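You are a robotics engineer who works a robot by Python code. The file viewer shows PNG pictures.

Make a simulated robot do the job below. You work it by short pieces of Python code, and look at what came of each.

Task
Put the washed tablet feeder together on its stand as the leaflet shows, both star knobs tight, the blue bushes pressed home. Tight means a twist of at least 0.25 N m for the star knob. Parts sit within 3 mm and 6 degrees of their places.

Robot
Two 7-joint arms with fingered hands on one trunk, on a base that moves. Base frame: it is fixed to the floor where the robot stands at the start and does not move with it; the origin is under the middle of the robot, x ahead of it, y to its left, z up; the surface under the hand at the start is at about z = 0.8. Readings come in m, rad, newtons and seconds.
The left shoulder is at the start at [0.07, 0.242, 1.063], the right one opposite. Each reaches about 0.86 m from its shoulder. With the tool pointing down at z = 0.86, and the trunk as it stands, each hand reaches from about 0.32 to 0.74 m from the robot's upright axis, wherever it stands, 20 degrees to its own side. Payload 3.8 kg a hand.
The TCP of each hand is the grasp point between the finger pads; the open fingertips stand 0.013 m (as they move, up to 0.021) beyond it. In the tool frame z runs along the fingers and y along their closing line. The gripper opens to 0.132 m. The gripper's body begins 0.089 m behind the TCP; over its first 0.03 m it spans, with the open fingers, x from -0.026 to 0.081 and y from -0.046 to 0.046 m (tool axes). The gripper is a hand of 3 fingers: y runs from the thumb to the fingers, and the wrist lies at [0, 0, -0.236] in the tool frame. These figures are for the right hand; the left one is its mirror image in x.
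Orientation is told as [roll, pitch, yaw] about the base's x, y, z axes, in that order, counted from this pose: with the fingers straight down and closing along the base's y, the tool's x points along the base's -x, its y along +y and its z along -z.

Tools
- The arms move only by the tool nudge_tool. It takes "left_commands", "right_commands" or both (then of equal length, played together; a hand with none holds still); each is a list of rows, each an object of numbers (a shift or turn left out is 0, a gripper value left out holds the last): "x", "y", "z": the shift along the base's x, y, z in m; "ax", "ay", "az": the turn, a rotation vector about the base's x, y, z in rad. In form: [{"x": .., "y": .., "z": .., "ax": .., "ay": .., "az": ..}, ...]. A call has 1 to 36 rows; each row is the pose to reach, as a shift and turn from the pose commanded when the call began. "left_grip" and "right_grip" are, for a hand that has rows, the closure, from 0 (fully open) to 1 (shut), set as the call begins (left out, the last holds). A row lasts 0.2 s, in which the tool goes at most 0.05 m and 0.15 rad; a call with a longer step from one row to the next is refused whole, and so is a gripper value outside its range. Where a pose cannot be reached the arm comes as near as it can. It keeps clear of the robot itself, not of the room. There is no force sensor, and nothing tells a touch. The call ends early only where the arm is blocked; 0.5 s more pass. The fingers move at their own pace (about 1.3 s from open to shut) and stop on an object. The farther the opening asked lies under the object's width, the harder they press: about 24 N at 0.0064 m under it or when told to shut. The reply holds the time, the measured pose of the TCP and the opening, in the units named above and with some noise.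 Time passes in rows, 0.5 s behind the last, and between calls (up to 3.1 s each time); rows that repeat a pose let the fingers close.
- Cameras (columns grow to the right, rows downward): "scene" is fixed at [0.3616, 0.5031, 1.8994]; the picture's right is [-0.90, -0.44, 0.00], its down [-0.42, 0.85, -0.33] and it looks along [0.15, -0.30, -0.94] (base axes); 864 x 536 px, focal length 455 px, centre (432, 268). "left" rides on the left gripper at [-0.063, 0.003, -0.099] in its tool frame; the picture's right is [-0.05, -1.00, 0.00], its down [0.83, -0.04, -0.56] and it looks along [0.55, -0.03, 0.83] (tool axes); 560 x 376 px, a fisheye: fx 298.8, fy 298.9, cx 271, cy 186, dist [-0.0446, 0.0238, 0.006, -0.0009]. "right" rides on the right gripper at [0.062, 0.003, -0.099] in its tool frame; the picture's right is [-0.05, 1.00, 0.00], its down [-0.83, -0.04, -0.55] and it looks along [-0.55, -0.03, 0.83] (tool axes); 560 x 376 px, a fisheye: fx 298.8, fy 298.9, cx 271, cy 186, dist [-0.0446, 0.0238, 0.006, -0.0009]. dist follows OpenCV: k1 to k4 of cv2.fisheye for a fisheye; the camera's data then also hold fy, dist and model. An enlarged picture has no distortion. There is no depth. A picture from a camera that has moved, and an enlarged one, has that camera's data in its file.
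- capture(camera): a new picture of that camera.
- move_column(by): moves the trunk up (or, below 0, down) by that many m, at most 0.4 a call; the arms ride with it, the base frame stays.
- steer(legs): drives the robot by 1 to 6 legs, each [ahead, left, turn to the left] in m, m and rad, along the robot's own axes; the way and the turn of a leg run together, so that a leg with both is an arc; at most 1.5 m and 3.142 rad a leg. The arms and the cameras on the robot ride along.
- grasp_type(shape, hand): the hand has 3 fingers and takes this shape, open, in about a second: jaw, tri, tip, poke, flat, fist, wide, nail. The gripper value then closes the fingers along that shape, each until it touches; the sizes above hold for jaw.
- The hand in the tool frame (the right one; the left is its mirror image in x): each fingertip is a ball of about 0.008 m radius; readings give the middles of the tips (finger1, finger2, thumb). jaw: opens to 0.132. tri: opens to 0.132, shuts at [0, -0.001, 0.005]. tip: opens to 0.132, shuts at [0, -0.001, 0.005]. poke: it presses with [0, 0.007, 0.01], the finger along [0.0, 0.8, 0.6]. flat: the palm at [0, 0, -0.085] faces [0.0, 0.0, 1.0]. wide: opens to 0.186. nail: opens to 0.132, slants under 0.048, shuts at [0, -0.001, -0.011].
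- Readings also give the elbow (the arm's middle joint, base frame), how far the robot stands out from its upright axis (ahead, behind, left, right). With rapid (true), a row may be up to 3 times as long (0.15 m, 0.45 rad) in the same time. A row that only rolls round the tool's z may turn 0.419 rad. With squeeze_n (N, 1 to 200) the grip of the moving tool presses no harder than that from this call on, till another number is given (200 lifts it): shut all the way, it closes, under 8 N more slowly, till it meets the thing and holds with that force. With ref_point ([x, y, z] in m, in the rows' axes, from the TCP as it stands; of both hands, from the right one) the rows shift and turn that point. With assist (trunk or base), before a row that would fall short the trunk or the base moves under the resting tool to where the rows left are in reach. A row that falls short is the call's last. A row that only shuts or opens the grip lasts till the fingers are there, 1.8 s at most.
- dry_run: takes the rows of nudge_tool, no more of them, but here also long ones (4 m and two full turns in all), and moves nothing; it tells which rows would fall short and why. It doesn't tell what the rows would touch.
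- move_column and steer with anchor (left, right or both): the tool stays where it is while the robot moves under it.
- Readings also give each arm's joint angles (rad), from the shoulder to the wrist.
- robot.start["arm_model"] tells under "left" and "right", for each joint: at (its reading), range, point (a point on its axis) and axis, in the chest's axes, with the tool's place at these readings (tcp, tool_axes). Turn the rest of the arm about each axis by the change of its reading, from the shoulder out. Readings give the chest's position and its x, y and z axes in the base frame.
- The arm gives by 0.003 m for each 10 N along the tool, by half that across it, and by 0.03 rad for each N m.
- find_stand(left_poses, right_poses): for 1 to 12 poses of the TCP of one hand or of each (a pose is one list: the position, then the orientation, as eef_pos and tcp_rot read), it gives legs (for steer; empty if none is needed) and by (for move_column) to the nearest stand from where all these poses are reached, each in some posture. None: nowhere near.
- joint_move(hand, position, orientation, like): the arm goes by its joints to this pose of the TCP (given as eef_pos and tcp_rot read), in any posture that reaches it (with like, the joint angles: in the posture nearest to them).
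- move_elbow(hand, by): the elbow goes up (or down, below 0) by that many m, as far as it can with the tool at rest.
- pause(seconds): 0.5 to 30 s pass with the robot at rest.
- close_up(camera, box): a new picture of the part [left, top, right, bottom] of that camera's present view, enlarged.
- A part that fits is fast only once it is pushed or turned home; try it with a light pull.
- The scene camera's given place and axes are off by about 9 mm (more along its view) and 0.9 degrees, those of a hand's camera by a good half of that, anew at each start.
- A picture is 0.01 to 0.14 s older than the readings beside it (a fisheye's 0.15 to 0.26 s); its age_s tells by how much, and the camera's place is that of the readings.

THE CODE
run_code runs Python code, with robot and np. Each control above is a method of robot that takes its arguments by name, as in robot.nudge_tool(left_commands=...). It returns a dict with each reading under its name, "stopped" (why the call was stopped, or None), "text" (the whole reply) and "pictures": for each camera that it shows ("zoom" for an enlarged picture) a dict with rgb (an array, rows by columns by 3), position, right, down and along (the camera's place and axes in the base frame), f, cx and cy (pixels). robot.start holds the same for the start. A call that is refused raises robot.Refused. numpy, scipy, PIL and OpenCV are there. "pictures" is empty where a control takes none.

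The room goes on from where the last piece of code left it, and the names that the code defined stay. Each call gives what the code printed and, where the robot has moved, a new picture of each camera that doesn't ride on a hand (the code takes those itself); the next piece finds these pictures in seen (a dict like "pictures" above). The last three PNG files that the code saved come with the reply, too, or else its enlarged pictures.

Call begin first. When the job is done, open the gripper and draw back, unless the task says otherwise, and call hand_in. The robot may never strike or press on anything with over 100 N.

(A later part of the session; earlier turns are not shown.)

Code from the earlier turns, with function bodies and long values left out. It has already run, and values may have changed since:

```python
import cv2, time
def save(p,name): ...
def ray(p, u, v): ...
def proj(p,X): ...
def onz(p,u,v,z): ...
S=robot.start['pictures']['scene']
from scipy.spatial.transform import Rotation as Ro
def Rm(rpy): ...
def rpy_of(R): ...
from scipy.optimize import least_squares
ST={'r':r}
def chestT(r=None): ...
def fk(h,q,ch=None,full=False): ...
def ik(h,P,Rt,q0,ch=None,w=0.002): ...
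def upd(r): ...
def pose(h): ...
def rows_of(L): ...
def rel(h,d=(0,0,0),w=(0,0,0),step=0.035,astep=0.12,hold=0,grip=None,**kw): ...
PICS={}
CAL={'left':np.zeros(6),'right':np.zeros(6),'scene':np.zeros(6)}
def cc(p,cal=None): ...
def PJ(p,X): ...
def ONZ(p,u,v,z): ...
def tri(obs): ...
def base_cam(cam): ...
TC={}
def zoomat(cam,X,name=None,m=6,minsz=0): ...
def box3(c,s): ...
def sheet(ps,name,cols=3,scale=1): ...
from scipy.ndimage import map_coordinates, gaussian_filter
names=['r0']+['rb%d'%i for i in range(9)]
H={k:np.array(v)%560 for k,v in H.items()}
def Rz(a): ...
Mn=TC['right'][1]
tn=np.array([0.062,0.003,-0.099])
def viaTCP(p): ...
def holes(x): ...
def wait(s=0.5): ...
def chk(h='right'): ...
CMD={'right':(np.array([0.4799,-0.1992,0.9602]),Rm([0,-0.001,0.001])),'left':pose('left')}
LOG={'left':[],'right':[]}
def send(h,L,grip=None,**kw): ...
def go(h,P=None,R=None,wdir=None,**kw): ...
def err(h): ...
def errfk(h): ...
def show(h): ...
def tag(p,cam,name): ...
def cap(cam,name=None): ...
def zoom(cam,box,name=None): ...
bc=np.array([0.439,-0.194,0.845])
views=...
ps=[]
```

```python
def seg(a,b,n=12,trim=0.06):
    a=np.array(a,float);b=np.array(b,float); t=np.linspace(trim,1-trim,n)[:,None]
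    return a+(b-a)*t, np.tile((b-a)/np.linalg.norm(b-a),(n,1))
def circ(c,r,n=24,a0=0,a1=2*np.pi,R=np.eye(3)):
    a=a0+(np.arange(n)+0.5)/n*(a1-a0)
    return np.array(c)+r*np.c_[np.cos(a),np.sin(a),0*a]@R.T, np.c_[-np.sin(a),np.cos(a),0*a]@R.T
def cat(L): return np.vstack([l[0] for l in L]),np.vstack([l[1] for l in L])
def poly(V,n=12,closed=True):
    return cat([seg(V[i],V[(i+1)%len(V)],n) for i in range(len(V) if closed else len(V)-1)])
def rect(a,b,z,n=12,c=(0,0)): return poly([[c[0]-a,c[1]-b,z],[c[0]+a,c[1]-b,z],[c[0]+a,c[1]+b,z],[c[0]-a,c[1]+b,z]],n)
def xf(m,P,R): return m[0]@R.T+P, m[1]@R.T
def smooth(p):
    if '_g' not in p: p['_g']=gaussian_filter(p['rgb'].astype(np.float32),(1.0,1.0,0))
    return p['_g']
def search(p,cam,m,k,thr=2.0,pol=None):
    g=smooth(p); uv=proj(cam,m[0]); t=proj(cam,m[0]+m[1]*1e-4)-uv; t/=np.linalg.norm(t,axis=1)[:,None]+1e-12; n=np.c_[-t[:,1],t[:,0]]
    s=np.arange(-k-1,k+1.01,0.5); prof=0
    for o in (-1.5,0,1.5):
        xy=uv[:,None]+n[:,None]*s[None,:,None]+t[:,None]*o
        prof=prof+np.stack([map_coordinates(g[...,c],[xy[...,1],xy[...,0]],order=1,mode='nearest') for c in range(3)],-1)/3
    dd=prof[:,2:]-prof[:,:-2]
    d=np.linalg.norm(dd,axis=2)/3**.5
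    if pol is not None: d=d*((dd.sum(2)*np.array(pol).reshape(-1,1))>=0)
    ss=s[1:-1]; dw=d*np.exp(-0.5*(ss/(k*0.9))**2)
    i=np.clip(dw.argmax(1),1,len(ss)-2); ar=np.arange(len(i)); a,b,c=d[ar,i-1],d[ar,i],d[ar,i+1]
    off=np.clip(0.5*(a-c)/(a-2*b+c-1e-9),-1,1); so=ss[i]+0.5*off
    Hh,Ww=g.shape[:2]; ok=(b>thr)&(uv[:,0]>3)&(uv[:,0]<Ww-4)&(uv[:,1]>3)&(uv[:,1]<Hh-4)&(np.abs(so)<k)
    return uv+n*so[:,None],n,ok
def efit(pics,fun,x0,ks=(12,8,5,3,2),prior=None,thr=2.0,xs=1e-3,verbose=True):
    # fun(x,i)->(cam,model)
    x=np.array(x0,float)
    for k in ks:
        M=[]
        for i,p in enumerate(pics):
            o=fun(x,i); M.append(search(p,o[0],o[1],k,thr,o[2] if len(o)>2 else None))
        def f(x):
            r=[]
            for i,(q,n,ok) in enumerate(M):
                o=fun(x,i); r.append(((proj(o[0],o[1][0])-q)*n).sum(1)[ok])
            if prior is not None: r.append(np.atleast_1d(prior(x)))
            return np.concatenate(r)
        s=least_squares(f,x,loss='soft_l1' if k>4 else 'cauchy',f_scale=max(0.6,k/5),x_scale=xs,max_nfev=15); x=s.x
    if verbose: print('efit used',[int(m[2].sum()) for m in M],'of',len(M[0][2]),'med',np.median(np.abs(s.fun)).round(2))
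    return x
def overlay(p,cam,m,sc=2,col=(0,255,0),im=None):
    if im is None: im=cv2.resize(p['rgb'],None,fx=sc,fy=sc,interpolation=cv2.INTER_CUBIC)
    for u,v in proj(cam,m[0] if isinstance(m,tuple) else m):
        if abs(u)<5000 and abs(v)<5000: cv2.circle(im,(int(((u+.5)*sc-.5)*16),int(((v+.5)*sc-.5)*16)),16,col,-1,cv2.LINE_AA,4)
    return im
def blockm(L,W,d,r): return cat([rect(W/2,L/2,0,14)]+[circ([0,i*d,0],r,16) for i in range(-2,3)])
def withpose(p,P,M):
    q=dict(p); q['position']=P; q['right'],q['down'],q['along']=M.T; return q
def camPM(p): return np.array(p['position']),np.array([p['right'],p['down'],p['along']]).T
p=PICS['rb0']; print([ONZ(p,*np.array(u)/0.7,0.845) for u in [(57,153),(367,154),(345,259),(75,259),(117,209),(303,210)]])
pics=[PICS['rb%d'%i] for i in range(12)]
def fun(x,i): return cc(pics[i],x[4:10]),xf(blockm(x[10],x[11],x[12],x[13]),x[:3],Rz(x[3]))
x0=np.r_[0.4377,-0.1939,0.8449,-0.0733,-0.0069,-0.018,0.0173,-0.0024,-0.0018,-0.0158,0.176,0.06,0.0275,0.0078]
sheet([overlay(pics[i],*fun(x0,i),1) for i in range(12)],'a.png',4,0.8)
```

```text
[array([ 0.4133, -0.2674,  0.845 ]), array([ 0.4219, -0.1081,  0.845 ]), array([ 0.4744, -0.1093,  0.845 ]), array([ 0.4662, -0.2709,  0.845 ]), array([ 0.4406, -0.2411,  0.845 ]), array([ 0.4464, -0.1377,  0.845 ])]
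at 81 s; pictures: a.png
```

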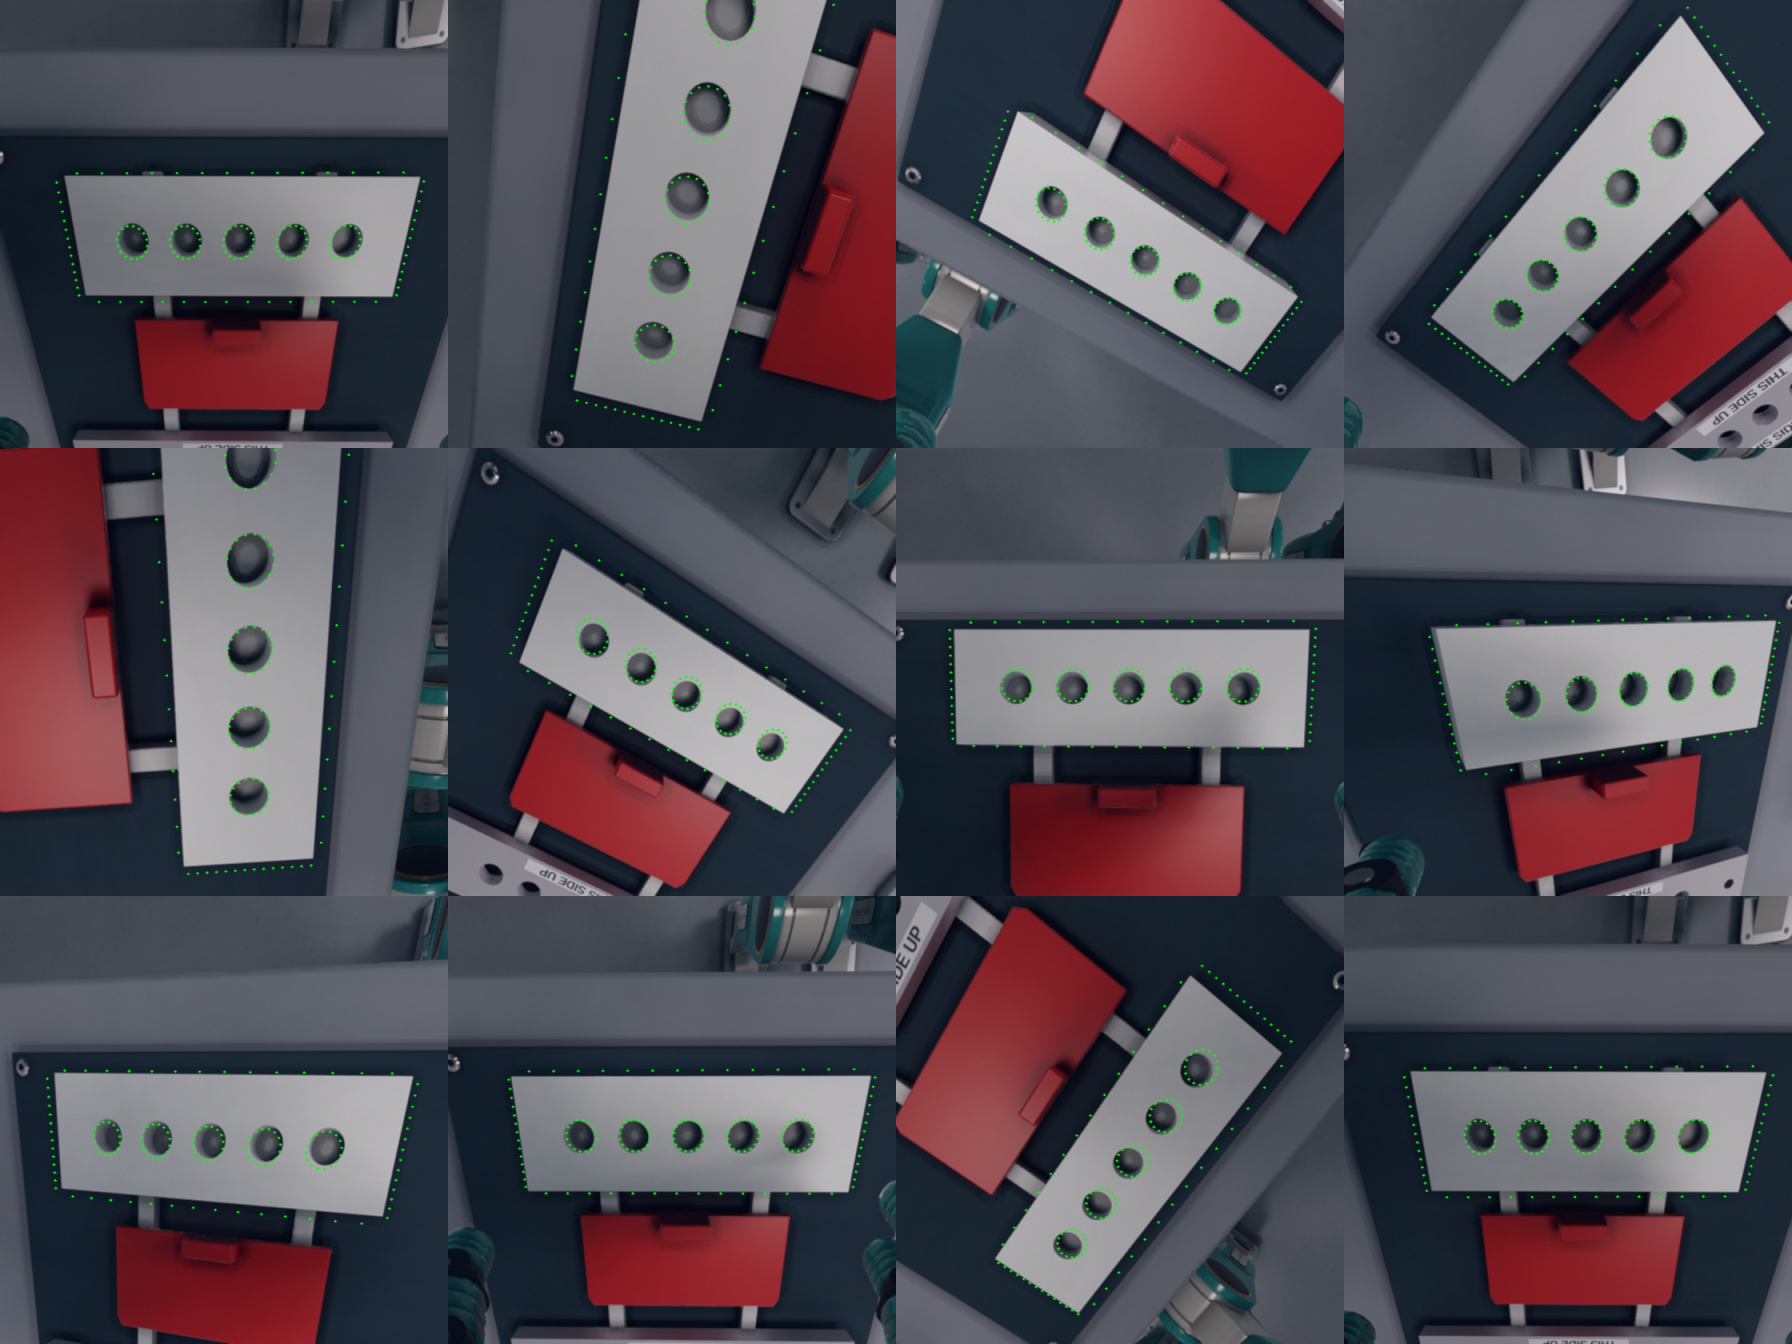

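```python
B0=(x0[:3].copy(),Rz(x0[3]))
res=[]
for i,p in enumerate(pics):
    c0=cc(p,x0[4:10])
    def f1(x,_): return c0,xf(blockm(x[6],x[7],0.0275,x[8]),B0[0]+x[:3],Ro.from_rotvec(x[3:6]).as_matrix()@B0[1])
    x=efit([p],f1,np.r_[np.zeros(6),0.170,0.056,0.0076],prior=lambda x:np.r_[x[3:6]*30,(x[6]-0.170)*300,(x[7]-0.056)*300]); res.append(x); print(x*1000)
dims=np.median(np.array(res)[:,6:],0); print(dims)
REL=[]
for i,p in enumerate(pics):
    c0=cc(p,x0[4:10])
    def f1(x,_): return c0,xf(blockm(dims[0],dims[1],0.0275,dims[2]),B0[0]+x[:3],Ro.from_rotvec(x[3:6]).as_matrix()@B0[1])
    x=efit([p],f1,res[i][:6],ks=(4,2,2),verbose=False)
    Pc,Mc=camPM(c0); REL.append((Mc.T@(B0[0]+x[:3]-Pc),Mc.T@Ro.from_rotvec(x[3:6]).as_matrix()@B0[1]))  # block in cam
def toolpose(p,mode):
    if mode=='cam':
        P,M=camPM(p); R=M@Mn.T; return P-R@tn,R
    return p[mode]
U,_,Vt=np.linalg.svd(Mn); Mn=U@Vt
for mode in ('cam','tcp','fk','cmd'):
    def f(x):
        o=[]
        for p,(t,Rr) in zip(pics,REL):
            P,R=toolpose(p,mode); M=R@Ro.from_rotvec(x[4:7]).as_matrix()@Mn; c=P+R@(tn+x[7:10])
            o.append(np.r_[(c+M@t*x[10]-x[:3])*1000,Ro.from_matrix(M@Rr@Rz(x[3]).T).as_rotvec()*[100,100,300]])
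        return np.concatenate(o)
    s=least_squares(f,np.r_[x0[:4],np.zeros(6),1],x_scale=0.01)
    print(mode,s.x,np.sqrt(np.mean(s.fun**2))); print(s.fun.reshape(12,6).T.round(2))
```

```text
efit used [136] of 136 med 0.07
[ -0.9904   1.0274   0.4103  -1.0385 -17.7791  -4.9689 169.6592  55.2915   7.5997]
efit used [111] of 136 med 0.07
[ -0.285    1.1035  -1.0924 -17.2984  -3.8701  -6.4613 169.4174  55.294    7.6563]
efit used [136] of 136 med 0.07
[  0.4204  -0.0046  -1.4401  -6.386   17.3685  -5.2499 169.6675  55.2758   7.5903]
efit used [136] of 136 med 0.09
[  0.5561   0.1841  -1.0508 -11.6647  -8.2402  -6.2205 169.5458  55.4416   7.623 ]
efit used [111] of 136 med 0.1
[ -0.07    -0.2466  -1.3058  13.7392  -4.7537  -7.121  169.5826  55.3377   7.689 ]
efit used [136] of 136 med 0.07
[  2.4171   1.2377  -5.3343  10.4287 -13.6346  -5.2236 169.6576  55.471    7.6012]
efit used [136] of 136 med 0.09
[  1.7347  -0.2818   2.2052  -8.9565 -16.3349  -1.6449 169.5511  55.4773   7.6146]
efit used [136] of 136 med 0.2
[ -1.1387  -1.5801   3.2844 -22.1047  -4.6779 -11.9627 171.6124  54.7349   7.563 ]
efit used [136] of 136 med 0.05
[ -1.4525   1.1798  -0.0057  -5.5869 -18.7092   1.4584 169.4925  55.2775   7.5819]
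efit used [136] of 136 med 0.1
[  0.2553  -0.4218   3.7364  -5.2766 -12.3289  -3.7101 169.5998  55.3156   7.5876]
efit used [136] of 136 med 0.09
[  1.2268   2.3932  -1.5493  18.2289   1.2575  -5.4464 169.7197  55.5647   7.5853]
efit used [136] of 136 med 0.07
[ -0.6311  -0.1955  -0.2803  -1.519  -16.4444  -7.1145 169.6294  55.2846   7.6016]
[0.1696 0.0553 0.0076]
cam [ 0.4389 -0.1942  0.8448 -0.0559  0.0053  0.0104  0.0015  0.0028 -0.0031 -0.0001  0.9445] 0.3534409128436213
[[-0.09 -0.56 -0.19  0.49  0.59  0.44 -0.48 -0.02 -0.67 -0.05  0.28  0.25]
 [ 0.45  0.01 -0.66  0.19  0.32  0.33  0.16 -0.34  1.02 -0.44 -0.29 -0.76]
 [ 0.54  0.03  0.46 -0.82 -0.21 -0.28 -0.02 -0.02 -0.04  0.53  0.03 -0.2 ]
 [-0.04  0.1   0.16  0.07 -0.4   0.18  0.27  0.01 -0.16 -0.03  0.09 -0.08]
 [-0.11 -0.1   0.11 -0.36  0.1  -0.73  0.52 -0.05  0.33  0.38  0.33  0.01]
 [ 0.14 -0.26  0.09 -0.19 -0.31  0.08  0.23  0.33  0.16  0.34 -0.12 -0.5 ]]
tcp [ 0.44   -0.194   0.8458 -0.0643  0.006   0.0085  0.01    0.0041 -0.0028 -0.0021  0.9517] 0.4691032424989561
[[ 0.53 -0.22  0.36  0.97 -0.02 -1.24  0.89  0.77 -0.36 -0.72 -0.8  -0.16]
 [-0.39  0.12  0.65  0.41  0.04  0.08 -0.35  0.2  -0.7  -0.44  0.37  0.03]
 [-0.44 -0.53 -0.16  1.34  0.64 -0.22  0.37  0.21  0.07 -0.68  0.59 -1.19]
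 [ 0.06  0.12  0.14 -0.07 -0.25  0.19 -0.28  0.14 -0.21 -0.28  0.07 -0.12]
 [ 0.01 -0.14 -0.11 -0.48  0.07 -0.78  0.51  0.4   0.22  0.2   0.41  0.01]
 [ 0.23 -0.64  0.18  0.35 -0.21 -0.29  0.25 -0.22  0.24  0.57 -0.19 -0.28]]
fk [ 0.4404 -0.1934  0.8448 -0.0576  0.0067  0.0082  0.0036  0.0034 -0.003   0.0012  0.9411] 0.34823808574126686
[[ 0.37 -0.08 -0.02  0.21 -0.51 -0.25 -0.04  0.34 -0.36  0.37  0.07 -0.11]
 [ 0.63 -0.01  0.13  0.58  0.62  0.16 -0.15 -0.35 -0.09  0.06 -0.5  -1.09]
 [ 0.04 -0.64  0.12 -0.05 -0.15 -0.02 -0.13 -0.43  1.01  0.46  0.19 -0.4 ]
 [ 0.03 -0.09  0.11  0.04 -0.44 -0.03 -0.02 -0.11 -0.22  0.03  0.14  0.04]
 [-0.17 -0.14 -0.01 -0.44  0.08 -0.92  0.42 -0.02  0.3  -0.08  0.29  0.08]
 [-0.2  -0.06 -0.22  0.07  0.67  0.2   0.51 -0.04 -0.11 -0.51  0.02 -0.31]]
cmd [ 0.44   -0.1936  0.8455 -0.056   0.0043  0.0067  0.004   0.0041 -0.0034 -0.0001  0.9442] 0.41474846923673037
[[-0.42 -0.52 -0.31  0.46  0.25  0.25  0.57 -0.49  0.36 -0.32  0.15  0.02]
 [ 0.27 -0.59  0.3   0.1  -0.68 -0.25 -0.18  0.76  0.21 -0.07 -0.07  0.21]
 [ 0.08 -0.24  0.18  0.04  0.31 -0.26 -0.27  0.44 -0.38 -0.54  0.23  0.42]
 [ 0.34 -0.14  0.08 -0.08 -0.18 -0.09 -0.02  0.41 -0.3   0.3  -0.02  0.15]
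 [-0.07  0.12  0.42 -0.59  0.04 -1.14  0.33 -0.22  0.22  0.42  0.83 -0.37]
 [-0.74  0.19  0.11 -0.32  0.62 -0.66 -0.01  1.09 -0.56  0.79  0.14 -0.66]]
at 81 s; pictures: none, as the robot has not moved
```

```python
def orth(M):
    U,_,Vt=np.linalg.svd(M); return U@Vt
NOM={'right':(np.array([0.062,0.003,-0.099]),Mn),'left':(np.array([-0.0625,0.003,-0.099]),orth(TC['left'][1]))}
def fuse(p):
    if '_f' in p: return p['_f']
    t,Mh=NOM[p['hand']]; P,M=camPM(p); R=orth(M)@Mh.T; c=(P-R@t,R)
    Ps=[c[0],p['tcp'][0],p['fk'][0],p['cmd'][0]]; w=np.array([.25,.2,.2,.35]); wr=np.array([.4,.2,.3,.1])
    if np.linalg.norm(np.mean(Ps[:3],0)-Ps[3])>0.002: w[3]=0; wr[3]=0
    P=w@np.array(Ps)/w.sum(); R=orth(sum(a*b for a,b in zip(wr,[c[1],p['tcp'][1],p['fk'][1],p['cmd'][1]])))
    p['_f']=(P,R); return P,R
def he_fit(pics,REL,h,x0):
    t0,M0=NOM[h]
    def f(x):
        o=[]
        for p,(t,Rr) in zip(pics,REL):
            P,R=fuse(p); M=R@Ro.from_rotvec(x[4:7]).as_matrix()@M0; c=P+R@(t0+x[7:10])
            o.append(np.r_[(c+M@t-x[:3])*1000,Ro.from_matrix(M@Rr@Rz(x[3]).T).as_rotvec()*[60,60,200]])
        return np.concatenate(o)
    s=least_squares(f,np.r_[x0[:4],np.zeros(6)],x_scale=0.01)
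    print(s.x,np.sqrt(np.mean(s.fun**2))); print(s.fun.reshape(-1,6).T.round(2)); return s.x
RELr=[(t*26/27.5,R) for t,R in REL]; picsr=pics
x=he_fit(picsr,RELr,'right',x0)
HE={'right':(NOM['right'][0]+x[7:10],Ro.from_rotvec(x[4:7]).as_matrix()@Mn),'left':NOM['left']}
BLK=(x[:3].copy(),x[3])
def cc(p,cal=None):
    if p['hand']=='scene':
        cal=CAL['scene'] if cal is None else cal
        P,M=camPM(p); M=orth(M); return withpose(p,P+M@cal[3:],M@Ro.from_rotvec(cal[:3]).as_matrix())
    P,R=fuse(p); t,M=HE[p['hand']]; return withpose(p,P+R@t,R@M)
def ct(p): # camera in tool frame
    t,M=HE[p['hand']]; return withpose(p,t,M)
def base_cam(cam):
    if cam=='scene': return cc(dict(S,hand='scene'))
    P,R=pose(cam); t,M=HE[cam]
    return withpose(dict(f=298.8,fy=298.9,cx=271.,cy=186.,dist=np.array([-0.0446,0.0238,0.006,-0.0009]),model='fisheye',hand=cam),P+R@t,R@M)
def zoomat(cam,X,name=None,m=4,minsz=0):
    uv=proj(base_cam(cam),X); lo=uv.min(0)-m; hi=uv.max(0)+m
    c=(lo+hi)/2; s=np.maximum(hi-lo,minsz)/2; lo=c-s; hi=c+s
    W,H=(864,536) if cam=='scene' else (560,376)
    return zoom(cam,[max(0,lo[0]),max(0,lo[1]),min(W,hi[0]),min(H,hi[1])],name)
def look(h,X,dist,az,el=None,name=None):
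    pass
ps=[]
go('right',[0.5,-0.2,0.96],[0,0,0]); wait(0.8)
ps.append(zoomat('right',box3([0.515,-0.2,0.83],[0.04,0.07,0.015]),'g0'))
ps.append(zoomat('right',box3([0.585,-0.205,0.83],[0.03,0.12,0.005]),'tp0'))
ps.append(zoomat('right',box3([0.66,-0.21,0.85],[0.03,0.1,0.04]),'pn0'))
go('right',[0.6,-0.2,1.0],[0,0.15,0]); wait(0.8)
ps.append(zoomat('right',box3([0.515,-0.2,0.83],[0.04,0.07,0.015]),'g1'))
ps.append(zoomat('right',box3([0.585,-0.205,0.83],[0.03,0.12,0.005]),'tp1'))
ps.append(zoomat('right',box3([0.66,-0.21,0.85],[0.03,0.1,0.04]),'pn1'))
go('right',[0.58,-0.13,1.0],[0,0,-1.57]); wait(0.8)
ps.append(zoomat('right',box3([0.515,-0.2,0.83],[0.04,0.07,0.015]),'g2'))
ps.append(zoomat('right',box3([0.585,-0.205,0.83],[0.03,0.12,0.005]),'tp2'))
ps.append(zoomat('right',box3([0.66,-0.21,0.85],[0.03,0.1,0.04]),'pn2'))
sheet(ps,'a.png')
```

```text
[ 0.4398 -0.1938  0.8451 -0.0579  0.0059  0.0089  0.0039  0.0035 -0.0031 -0.0002] 0.16658447013565558
[[ 0.06 -0.31 -0.05  0.48  0.05 -0.23  0.21  0.08 -0.18 -0.13  0.09 -0.07]
 [ 0.14 -0.2   0.07  0.26 -0.02  0.17 -0.08  0.14  0.15 -0.22 -0.03 -0.38]
 [ 0.07 -0.32  0.17  0.09  0.17 -0.22 -0.04  0.09  0.07 -0.12  0.22 -0.19]
 [ 0.01  0.01  0.09  0.   -0.21  0.05  0.02  0.01 -0.13 -0.03  0.06 -0.03]
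 [-0.07 -0.05  0.05 -0.26  0.04 -0.51  0.28  0.01  0.17  0.12  0.23 -0.01]
 [-0.02 -0.16  0.01 -0.01  0.06 -0.02  0.21  0.11  0.02  0.12 -0.04 -0.28]]
at 88 s; pictures: scene, a.png
```

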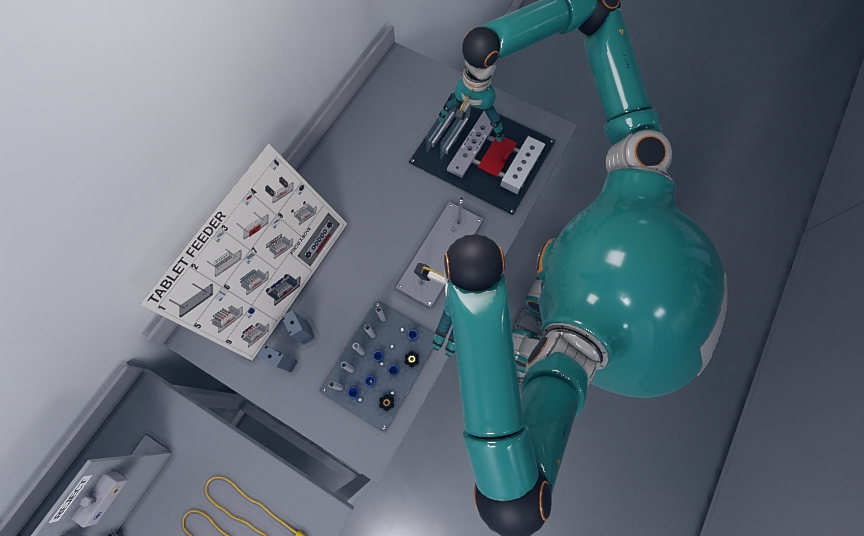

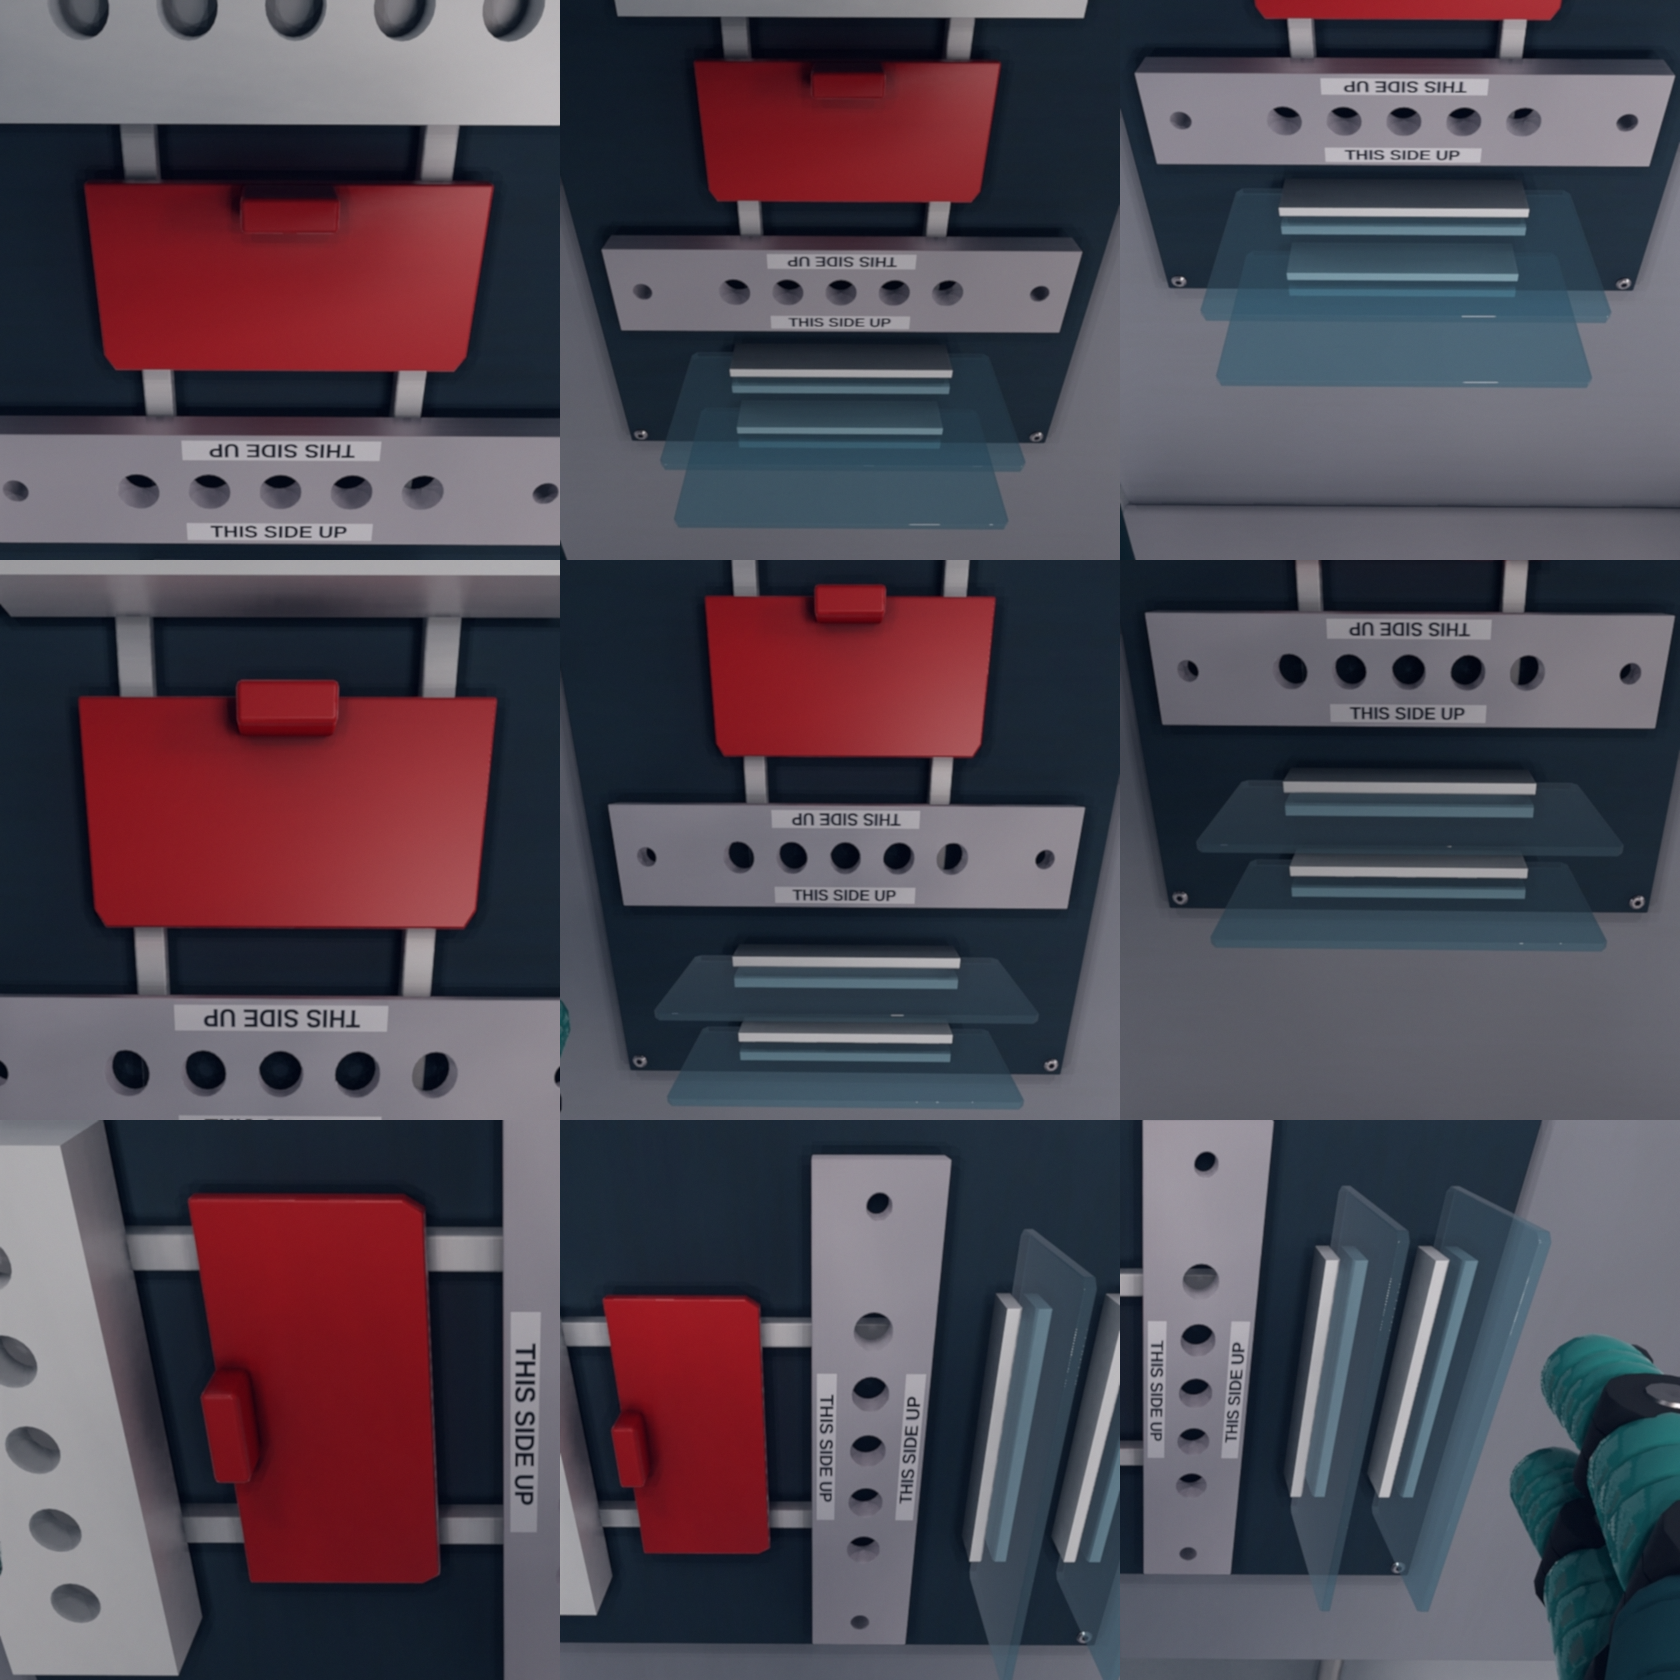

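```python
def T(label,*obs):
    X,e=tri([(PICS[n],u%560,v%560) for n,u,v in obs]); print(label,X,e.round(2)); return X
g1=T('gate near -y',('g0',84,183),('g1',79,697),('g2',250,1582))
g2=T('gate near +y',('g0',494,185),('g1',497,698),('g2',188,1197))
T('gate far -y',('g0',116,370),('g1',105,926),('g2',423,1583))
T('gate far +y',('g0',454,372),('g1',465,928),('g2',405,1197))
T('tab top',('g0',290,215),('g1',288,700),('g2',226,1429))
T('tab top c1',('g0',243,232),('g1',239,718),('g2',248,1482))
T('tp hole -y',('tp0',642,291),('tp1',646,856),('tp2',860,1622))
T('tp hole +y',('tp0',1039,293),('tp1',1045,859),('tp2',879,1205))
T('tp hole c',('tp0',841,292),('tp1',845,857),('tp2',867,1450))
T('tp corner far +y',('tp0',1059,332),('tp1',1067,908),('tp2',951,1161))
T('tp corner near +y',('tp0',1081,252),('tp1',1085,808),('tp2',812,1157))
T('pane1 top +y',('pn0',1610,317),('pn1',1622,848),('pn2',1404,1231))
T('pane1 top -y',('pn0',1202,316),('pn1',1198,846),('pn2',1326,1609))
T('pane2 top +y',('pn0',1591,382),('pn1',1606,944),('pn2',1545,1232))
T('pane2 top -y',('pn0',1217,381),('pn1',1212,941),('pn2',1422,1610))
T('pane1 bot +y',('pn0',1568,191),('pn1',1576,783),('pn2',1345,1187))
T('rack top +y',('pn0',1528,212),('pn1',1536,788),('pn2',1329,1260))
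T('screw',('pn0',1179,281),('pn1',1180,898),('pn2',1398,1568))
ps=[]
go('right',[0.47,-0.18,0.99],[0,0,-0.7]); go('right',[0.45,-0.18,0.96],[0,-0.35,0]); wait(0.8); show('right')
ps.append(zoomat('right',box3([0.42,-0.194,0.83],[0.02,0.08,0.015]),'bf0'))
go('right',[0.46,-0.1,1.02],[0,0,0]);go('right',[0.48,0.1,1.02],[0,0,0]); wait(0.8); show('right')
ps.append(cap('right'))
ps.append(zoomat('right',box3([0.53,0.1,0.87],[0.06,0.15,0.06]),'st0'))
sheet(ps,'a.png')
```

```text
gate near -y [ 0.4824 -0.2577  0.8204] [0.27 0.35 0.28]
gate near +y [ 0.4896 -0.1351  0.8201] [0.27 0.13 0.19]
gate far -y [ 0.5414 -0.2567  0.8268] [0.65 2.47 1.98]
gate far +y [ 0.5491 -0.1407  0.8199] [1.93 1.72 3.6 ]
tab top [ 0.4906 -0.1963  0.8347] [0.65 0.64 0.57]
tab top c1 [ 0.4944 -0.2104  0.8387] [0.28 0.29 0.55]
tp hole -y [ 0.5865 -0.3011  0.8279] [0.15 0.13 0.22]
tp hole +y [ 0.5978 -0.1065  0.8278] [0.18 0.17 0.21]
tp hole c [ 0.5918 -0.2035  0.8283] [0.21 0.1  0.13]
tp corner far +y [ 0.6223 -0.0935  0.8289] [0.59 0.19 0.61]
tp corner near +y [ 0.5752 -0.0902  0.8279] [0.19 0.25 0.16]
pane1 top +y [ 0.6567 -0.1215  0.8833] [0.13 0.49 0.4 ]
pane1 top -y [ 0.6476 -0.2904  0.8832] [0.42 0.42 0.37]
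pane2 top +y [ 0.7016 -0.1242  0.8833] [0.16 0.3  0.38]
pane2 top -y [ 0.6918 -0.2928  0.8837] [0.39 0.05 0.34]
pane1 bot +y [ 0.6559 -0.1215  0.8059] [0.81 0.88 1.66]
rack top +y [ 0.6483 -0.1459  0.828 ] [0.28 0.62 0.38]
screw [ 0.7112 -0.337   0.8068] [0.38 0.33 0.31]
  >> ['right hand out of reach, approached as far as the arm can: row 5 (row 5: joint 4, 6 at its end (1 is at the shoulder); short by 0.005 m and 0.105 rad)']
  cmd-meas [-0.0077  0.0006 -0.0129]
right cmd [ 0.45 -0.18  0.96] [-0.   -0.35 -0.  ] err [   7.7   -0.6   12.9   55.2  138.8 -289.8] gap 0.132 q [ 1.34  1.42 -0.1   2.51  1.92 -2.01  0.15] t 93.2
right cmd [0.48 0.1  1.02] [ 0.  0. -0.] err [   8.4   -0.    12.4  -48.2  145.2 -291.7] gap 0.132 q [ 2.35  0.71 -1.16  1.73  2.12 -1.78  0.36] t 96.9
at 97 s; pictures: scene, a.png
```

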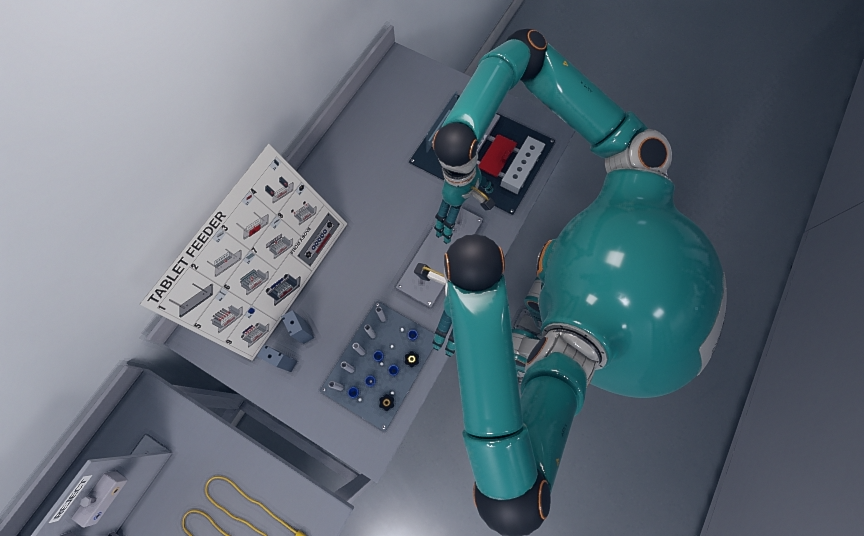

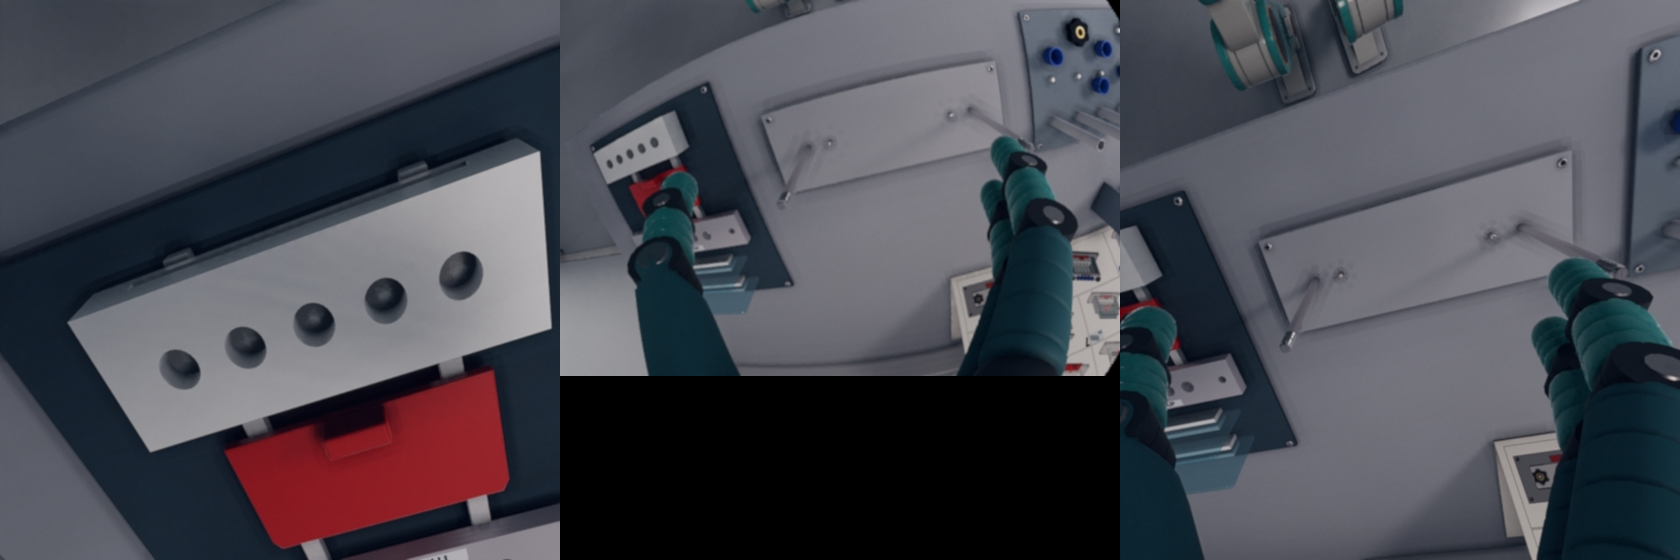

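```python
class Halt(Exception): pass
def send(h,L,grip=None,check=False,**kw):
    a={h+'_commands':rows_of(L)}
    if check:
        t=robot.dry_run(**a)['text']
        if 'short' in t.lower() and not ST.get('okdry',lambda t:False)(t): raise Halt('dry: '+t)
    if grip is not None: a[h+'_grip']=float(grip)
    r=upd(robot.nudge_tool(**a,**kw))
    extra=[l for l in r['text'].split('\n') if not any(l.startswith(k) for k in ('time','left_','right_','trunk travel','robot x','stands out','chest')) and 'joints allow' not in l]
    P,R=CMD[h]; CMD[h]=(P+np.array(L[-1][0]),Ro.from_rotvec(np.array(L[-1][1],float)).as_matrix()@R)
    if extra: print('  >>',extra)
    if r.get('stopped') or any('reach' in e or 'block' in e for e in extra):
        print('  cmd-meas',CMD[h][0]-pose(h)[0]); CMD[h]=pose(h); raise Halt('move fell short')
    return r
def meas(h):
    P,R=pose(h); return P,R
def resync(h,n=8):
    E=[]
    for i in range(n):
        d=np.array([0,0,0.0012*(1 if i%2==0 else -1)]); send(h,[(d,np.zeros(3))]); E.append(err(h))
    e=np.mean(E,0)/1000; print('resync',h,(e*1000).round(2),np.std(E,0).round(2))
    CMD[h]=(CMD[h][0]+e[:3],Ro.from_rotvec(e[3:]).as_matrix()@CMD[h][1])
CMD['right']=pose('right'); t=time.time(); resync('right',12); print(time.time()-t)
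t=time.time(); d=robot.dry_run(right_commands=[dict(x=0.01)]); print(d,time.time()-t)
t=time.time(); d=robot.dry_run(right_commands=[dict(x=0.01),dict(x=0.4)]); print(d,time.time()-t)
```

```text
resync right [-0.33 -0.98  0.43  0.    0.    0.  ] [0.66 0.74 0.64 0.   0.   0.  ]
6.352853536605835
{'stopped': None, 'text': 'every row is in reach\nright fingertips at the last pose, as now bent (base frame): [[0.506, 0.173, 1.025], [0.529, 0.166, 1.021], [0.476, 0.027, 1.034]]', 'every row is in reach': '', 'right fingertips at the last pose, as now bent (base frame)': [[0.506, 0.173, 1.025], [0.529, 0.166, 1.021], [0.476, 0.027, 1.034]], 'pictures': {}} 0.12333345413208008
{'stopped': None, 'text': 'right hand would fall short: row 2 (row 2: joint 6 at its end (1 is at the shoulder); short by 0.179 m and 0.0 rad; no clear posture reaches the last pose from here; it does with the base 0.3 m ahead and 0.0 to the left; with assist the robot looks for a place from which the rows are in reach)\nright fingertips at the last pose, as now bent (base frame): [[0.896, 0.173, 1.025], [0.919, 0.166, 1.021], [0.866, 0.027, 1.034]]', 'right hand would fall short': 'row 2 (row 2: joint 6 at its end (1 is at the shoulder); short by 0.179 m and 0.0 rad; no clear posture reaches the last pose from here; it does with the base 0.3 m ahead and 0.0 to the left; with assist the robot looks for a place from which the rows are in reach)', 'right fingertips at the last pose, as now bent (base frame)': [[0.896, 0.173, 1.025], [0.919, 0.166, 1.021], [0.866, 0.027, 1.034]], 'pictures': {}} 0.6035199165344238
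at 103 s; pictures: scene
```

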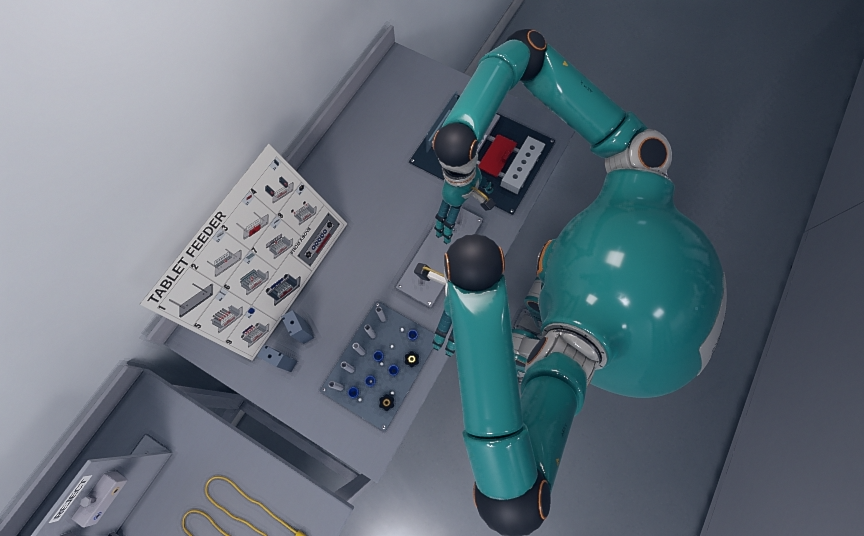

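```python
_send=send
def send(h,L,grip=None,check=True,**kw): return _send(h,L,grip,check,**kw)
def settle(h,s=0.8):
    wait(s); LOG[h].append(np.r_[err(h),errfk(h)])
ps=[]
for i,(P,o) in enumerate([([0.5,0.1,1.03],[0,0.1,0]),([0.56,0.1,1.08],[0,0.1,0]),([0.52,0.0,1.0],[0,0.1,0]),([0.53,0.17,1.0],[0,0.1,0]),([0.53,0.1,1.03],[0,0,-1.57]),([0.53,0.08,1.03],[0,0,1.4])]):
    if i==5: go('right',P,[0,0,0])
    go('right',P,o); settle('right'); show('right')
    ps.append(zoomat('right',box3([0.53,0.105,0.812],[0.06,0.155,0.0]),'sp%d'%i))
    if i!=3: ps.append(zoomat('right',box3([0.525,0.015,0.875],[0.01,0.025,0.07]),'sr%d'%i))
    if i!=2: ps.append(zoomat('right',box3([0.535,0.195,0.875],[0.01,0.025,0.07]),'sl%d'%i))
sheet(ps[:9],'a.png');sheet(ps[9:],'b.png')
```

```text
right cmd [0.5  0.1  1.03] [-0.   0.1  0. ] err [-0.8  0.9  0.   4.  -4.   3.6] gap 0.132 q [ 2.3   0.7  -1.1   1.74  2.04 -1.79  0.08] t 104.7
right cmd [0.56 0.1  1.08] [-0.   0.1 -0. ] err [-0.6  0.   0.5  4.  -5.   3.6] gap 0.132 q [ 2.46  0.7  -1.26  1.42  2.11 -1.83 -0.2 ] t 106.5
right cmd [0.52 0.   1.  ] [-0.   0.1 -0. ] err [-1.7  0.9  1.2  4.  -5.   3.6] gap 0.132 q [ 2.29  1.04 -1.26  1.95  2.08 -1.68 -0.11] t 108.5
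right cmd [0.53 0.17 1.  ] [-0.   0.1 -0. ] err [-0.7  1.2 -0.3  3.  -5.   3.7] gap 0.132 q [ 2.4   0.52 -1.32  1.49  2.04 -1.65 -0.05] t 110.7
right cmd [0.53 0.1  1.03] [ 0.    0.   -1.57] err [ 0.8 -0.3  0.5 -4.  -5.   2. ] gap 0.132 q [ 2.62  0.78 -1.55  1.72  2.17 -1.5   1.45] t 114.7
right cmd [0.53 0.08 1.03] [0.  0.  1.4] err [-1.   1.8 -0.6  5.9  5.1  1. ] gap 0.132 q [ 2.3   0.78 -1.14  1.77  1.96 -1.78 -1.39] t 121.5
at 121 s; pictures: scene, a.png, b.png
```

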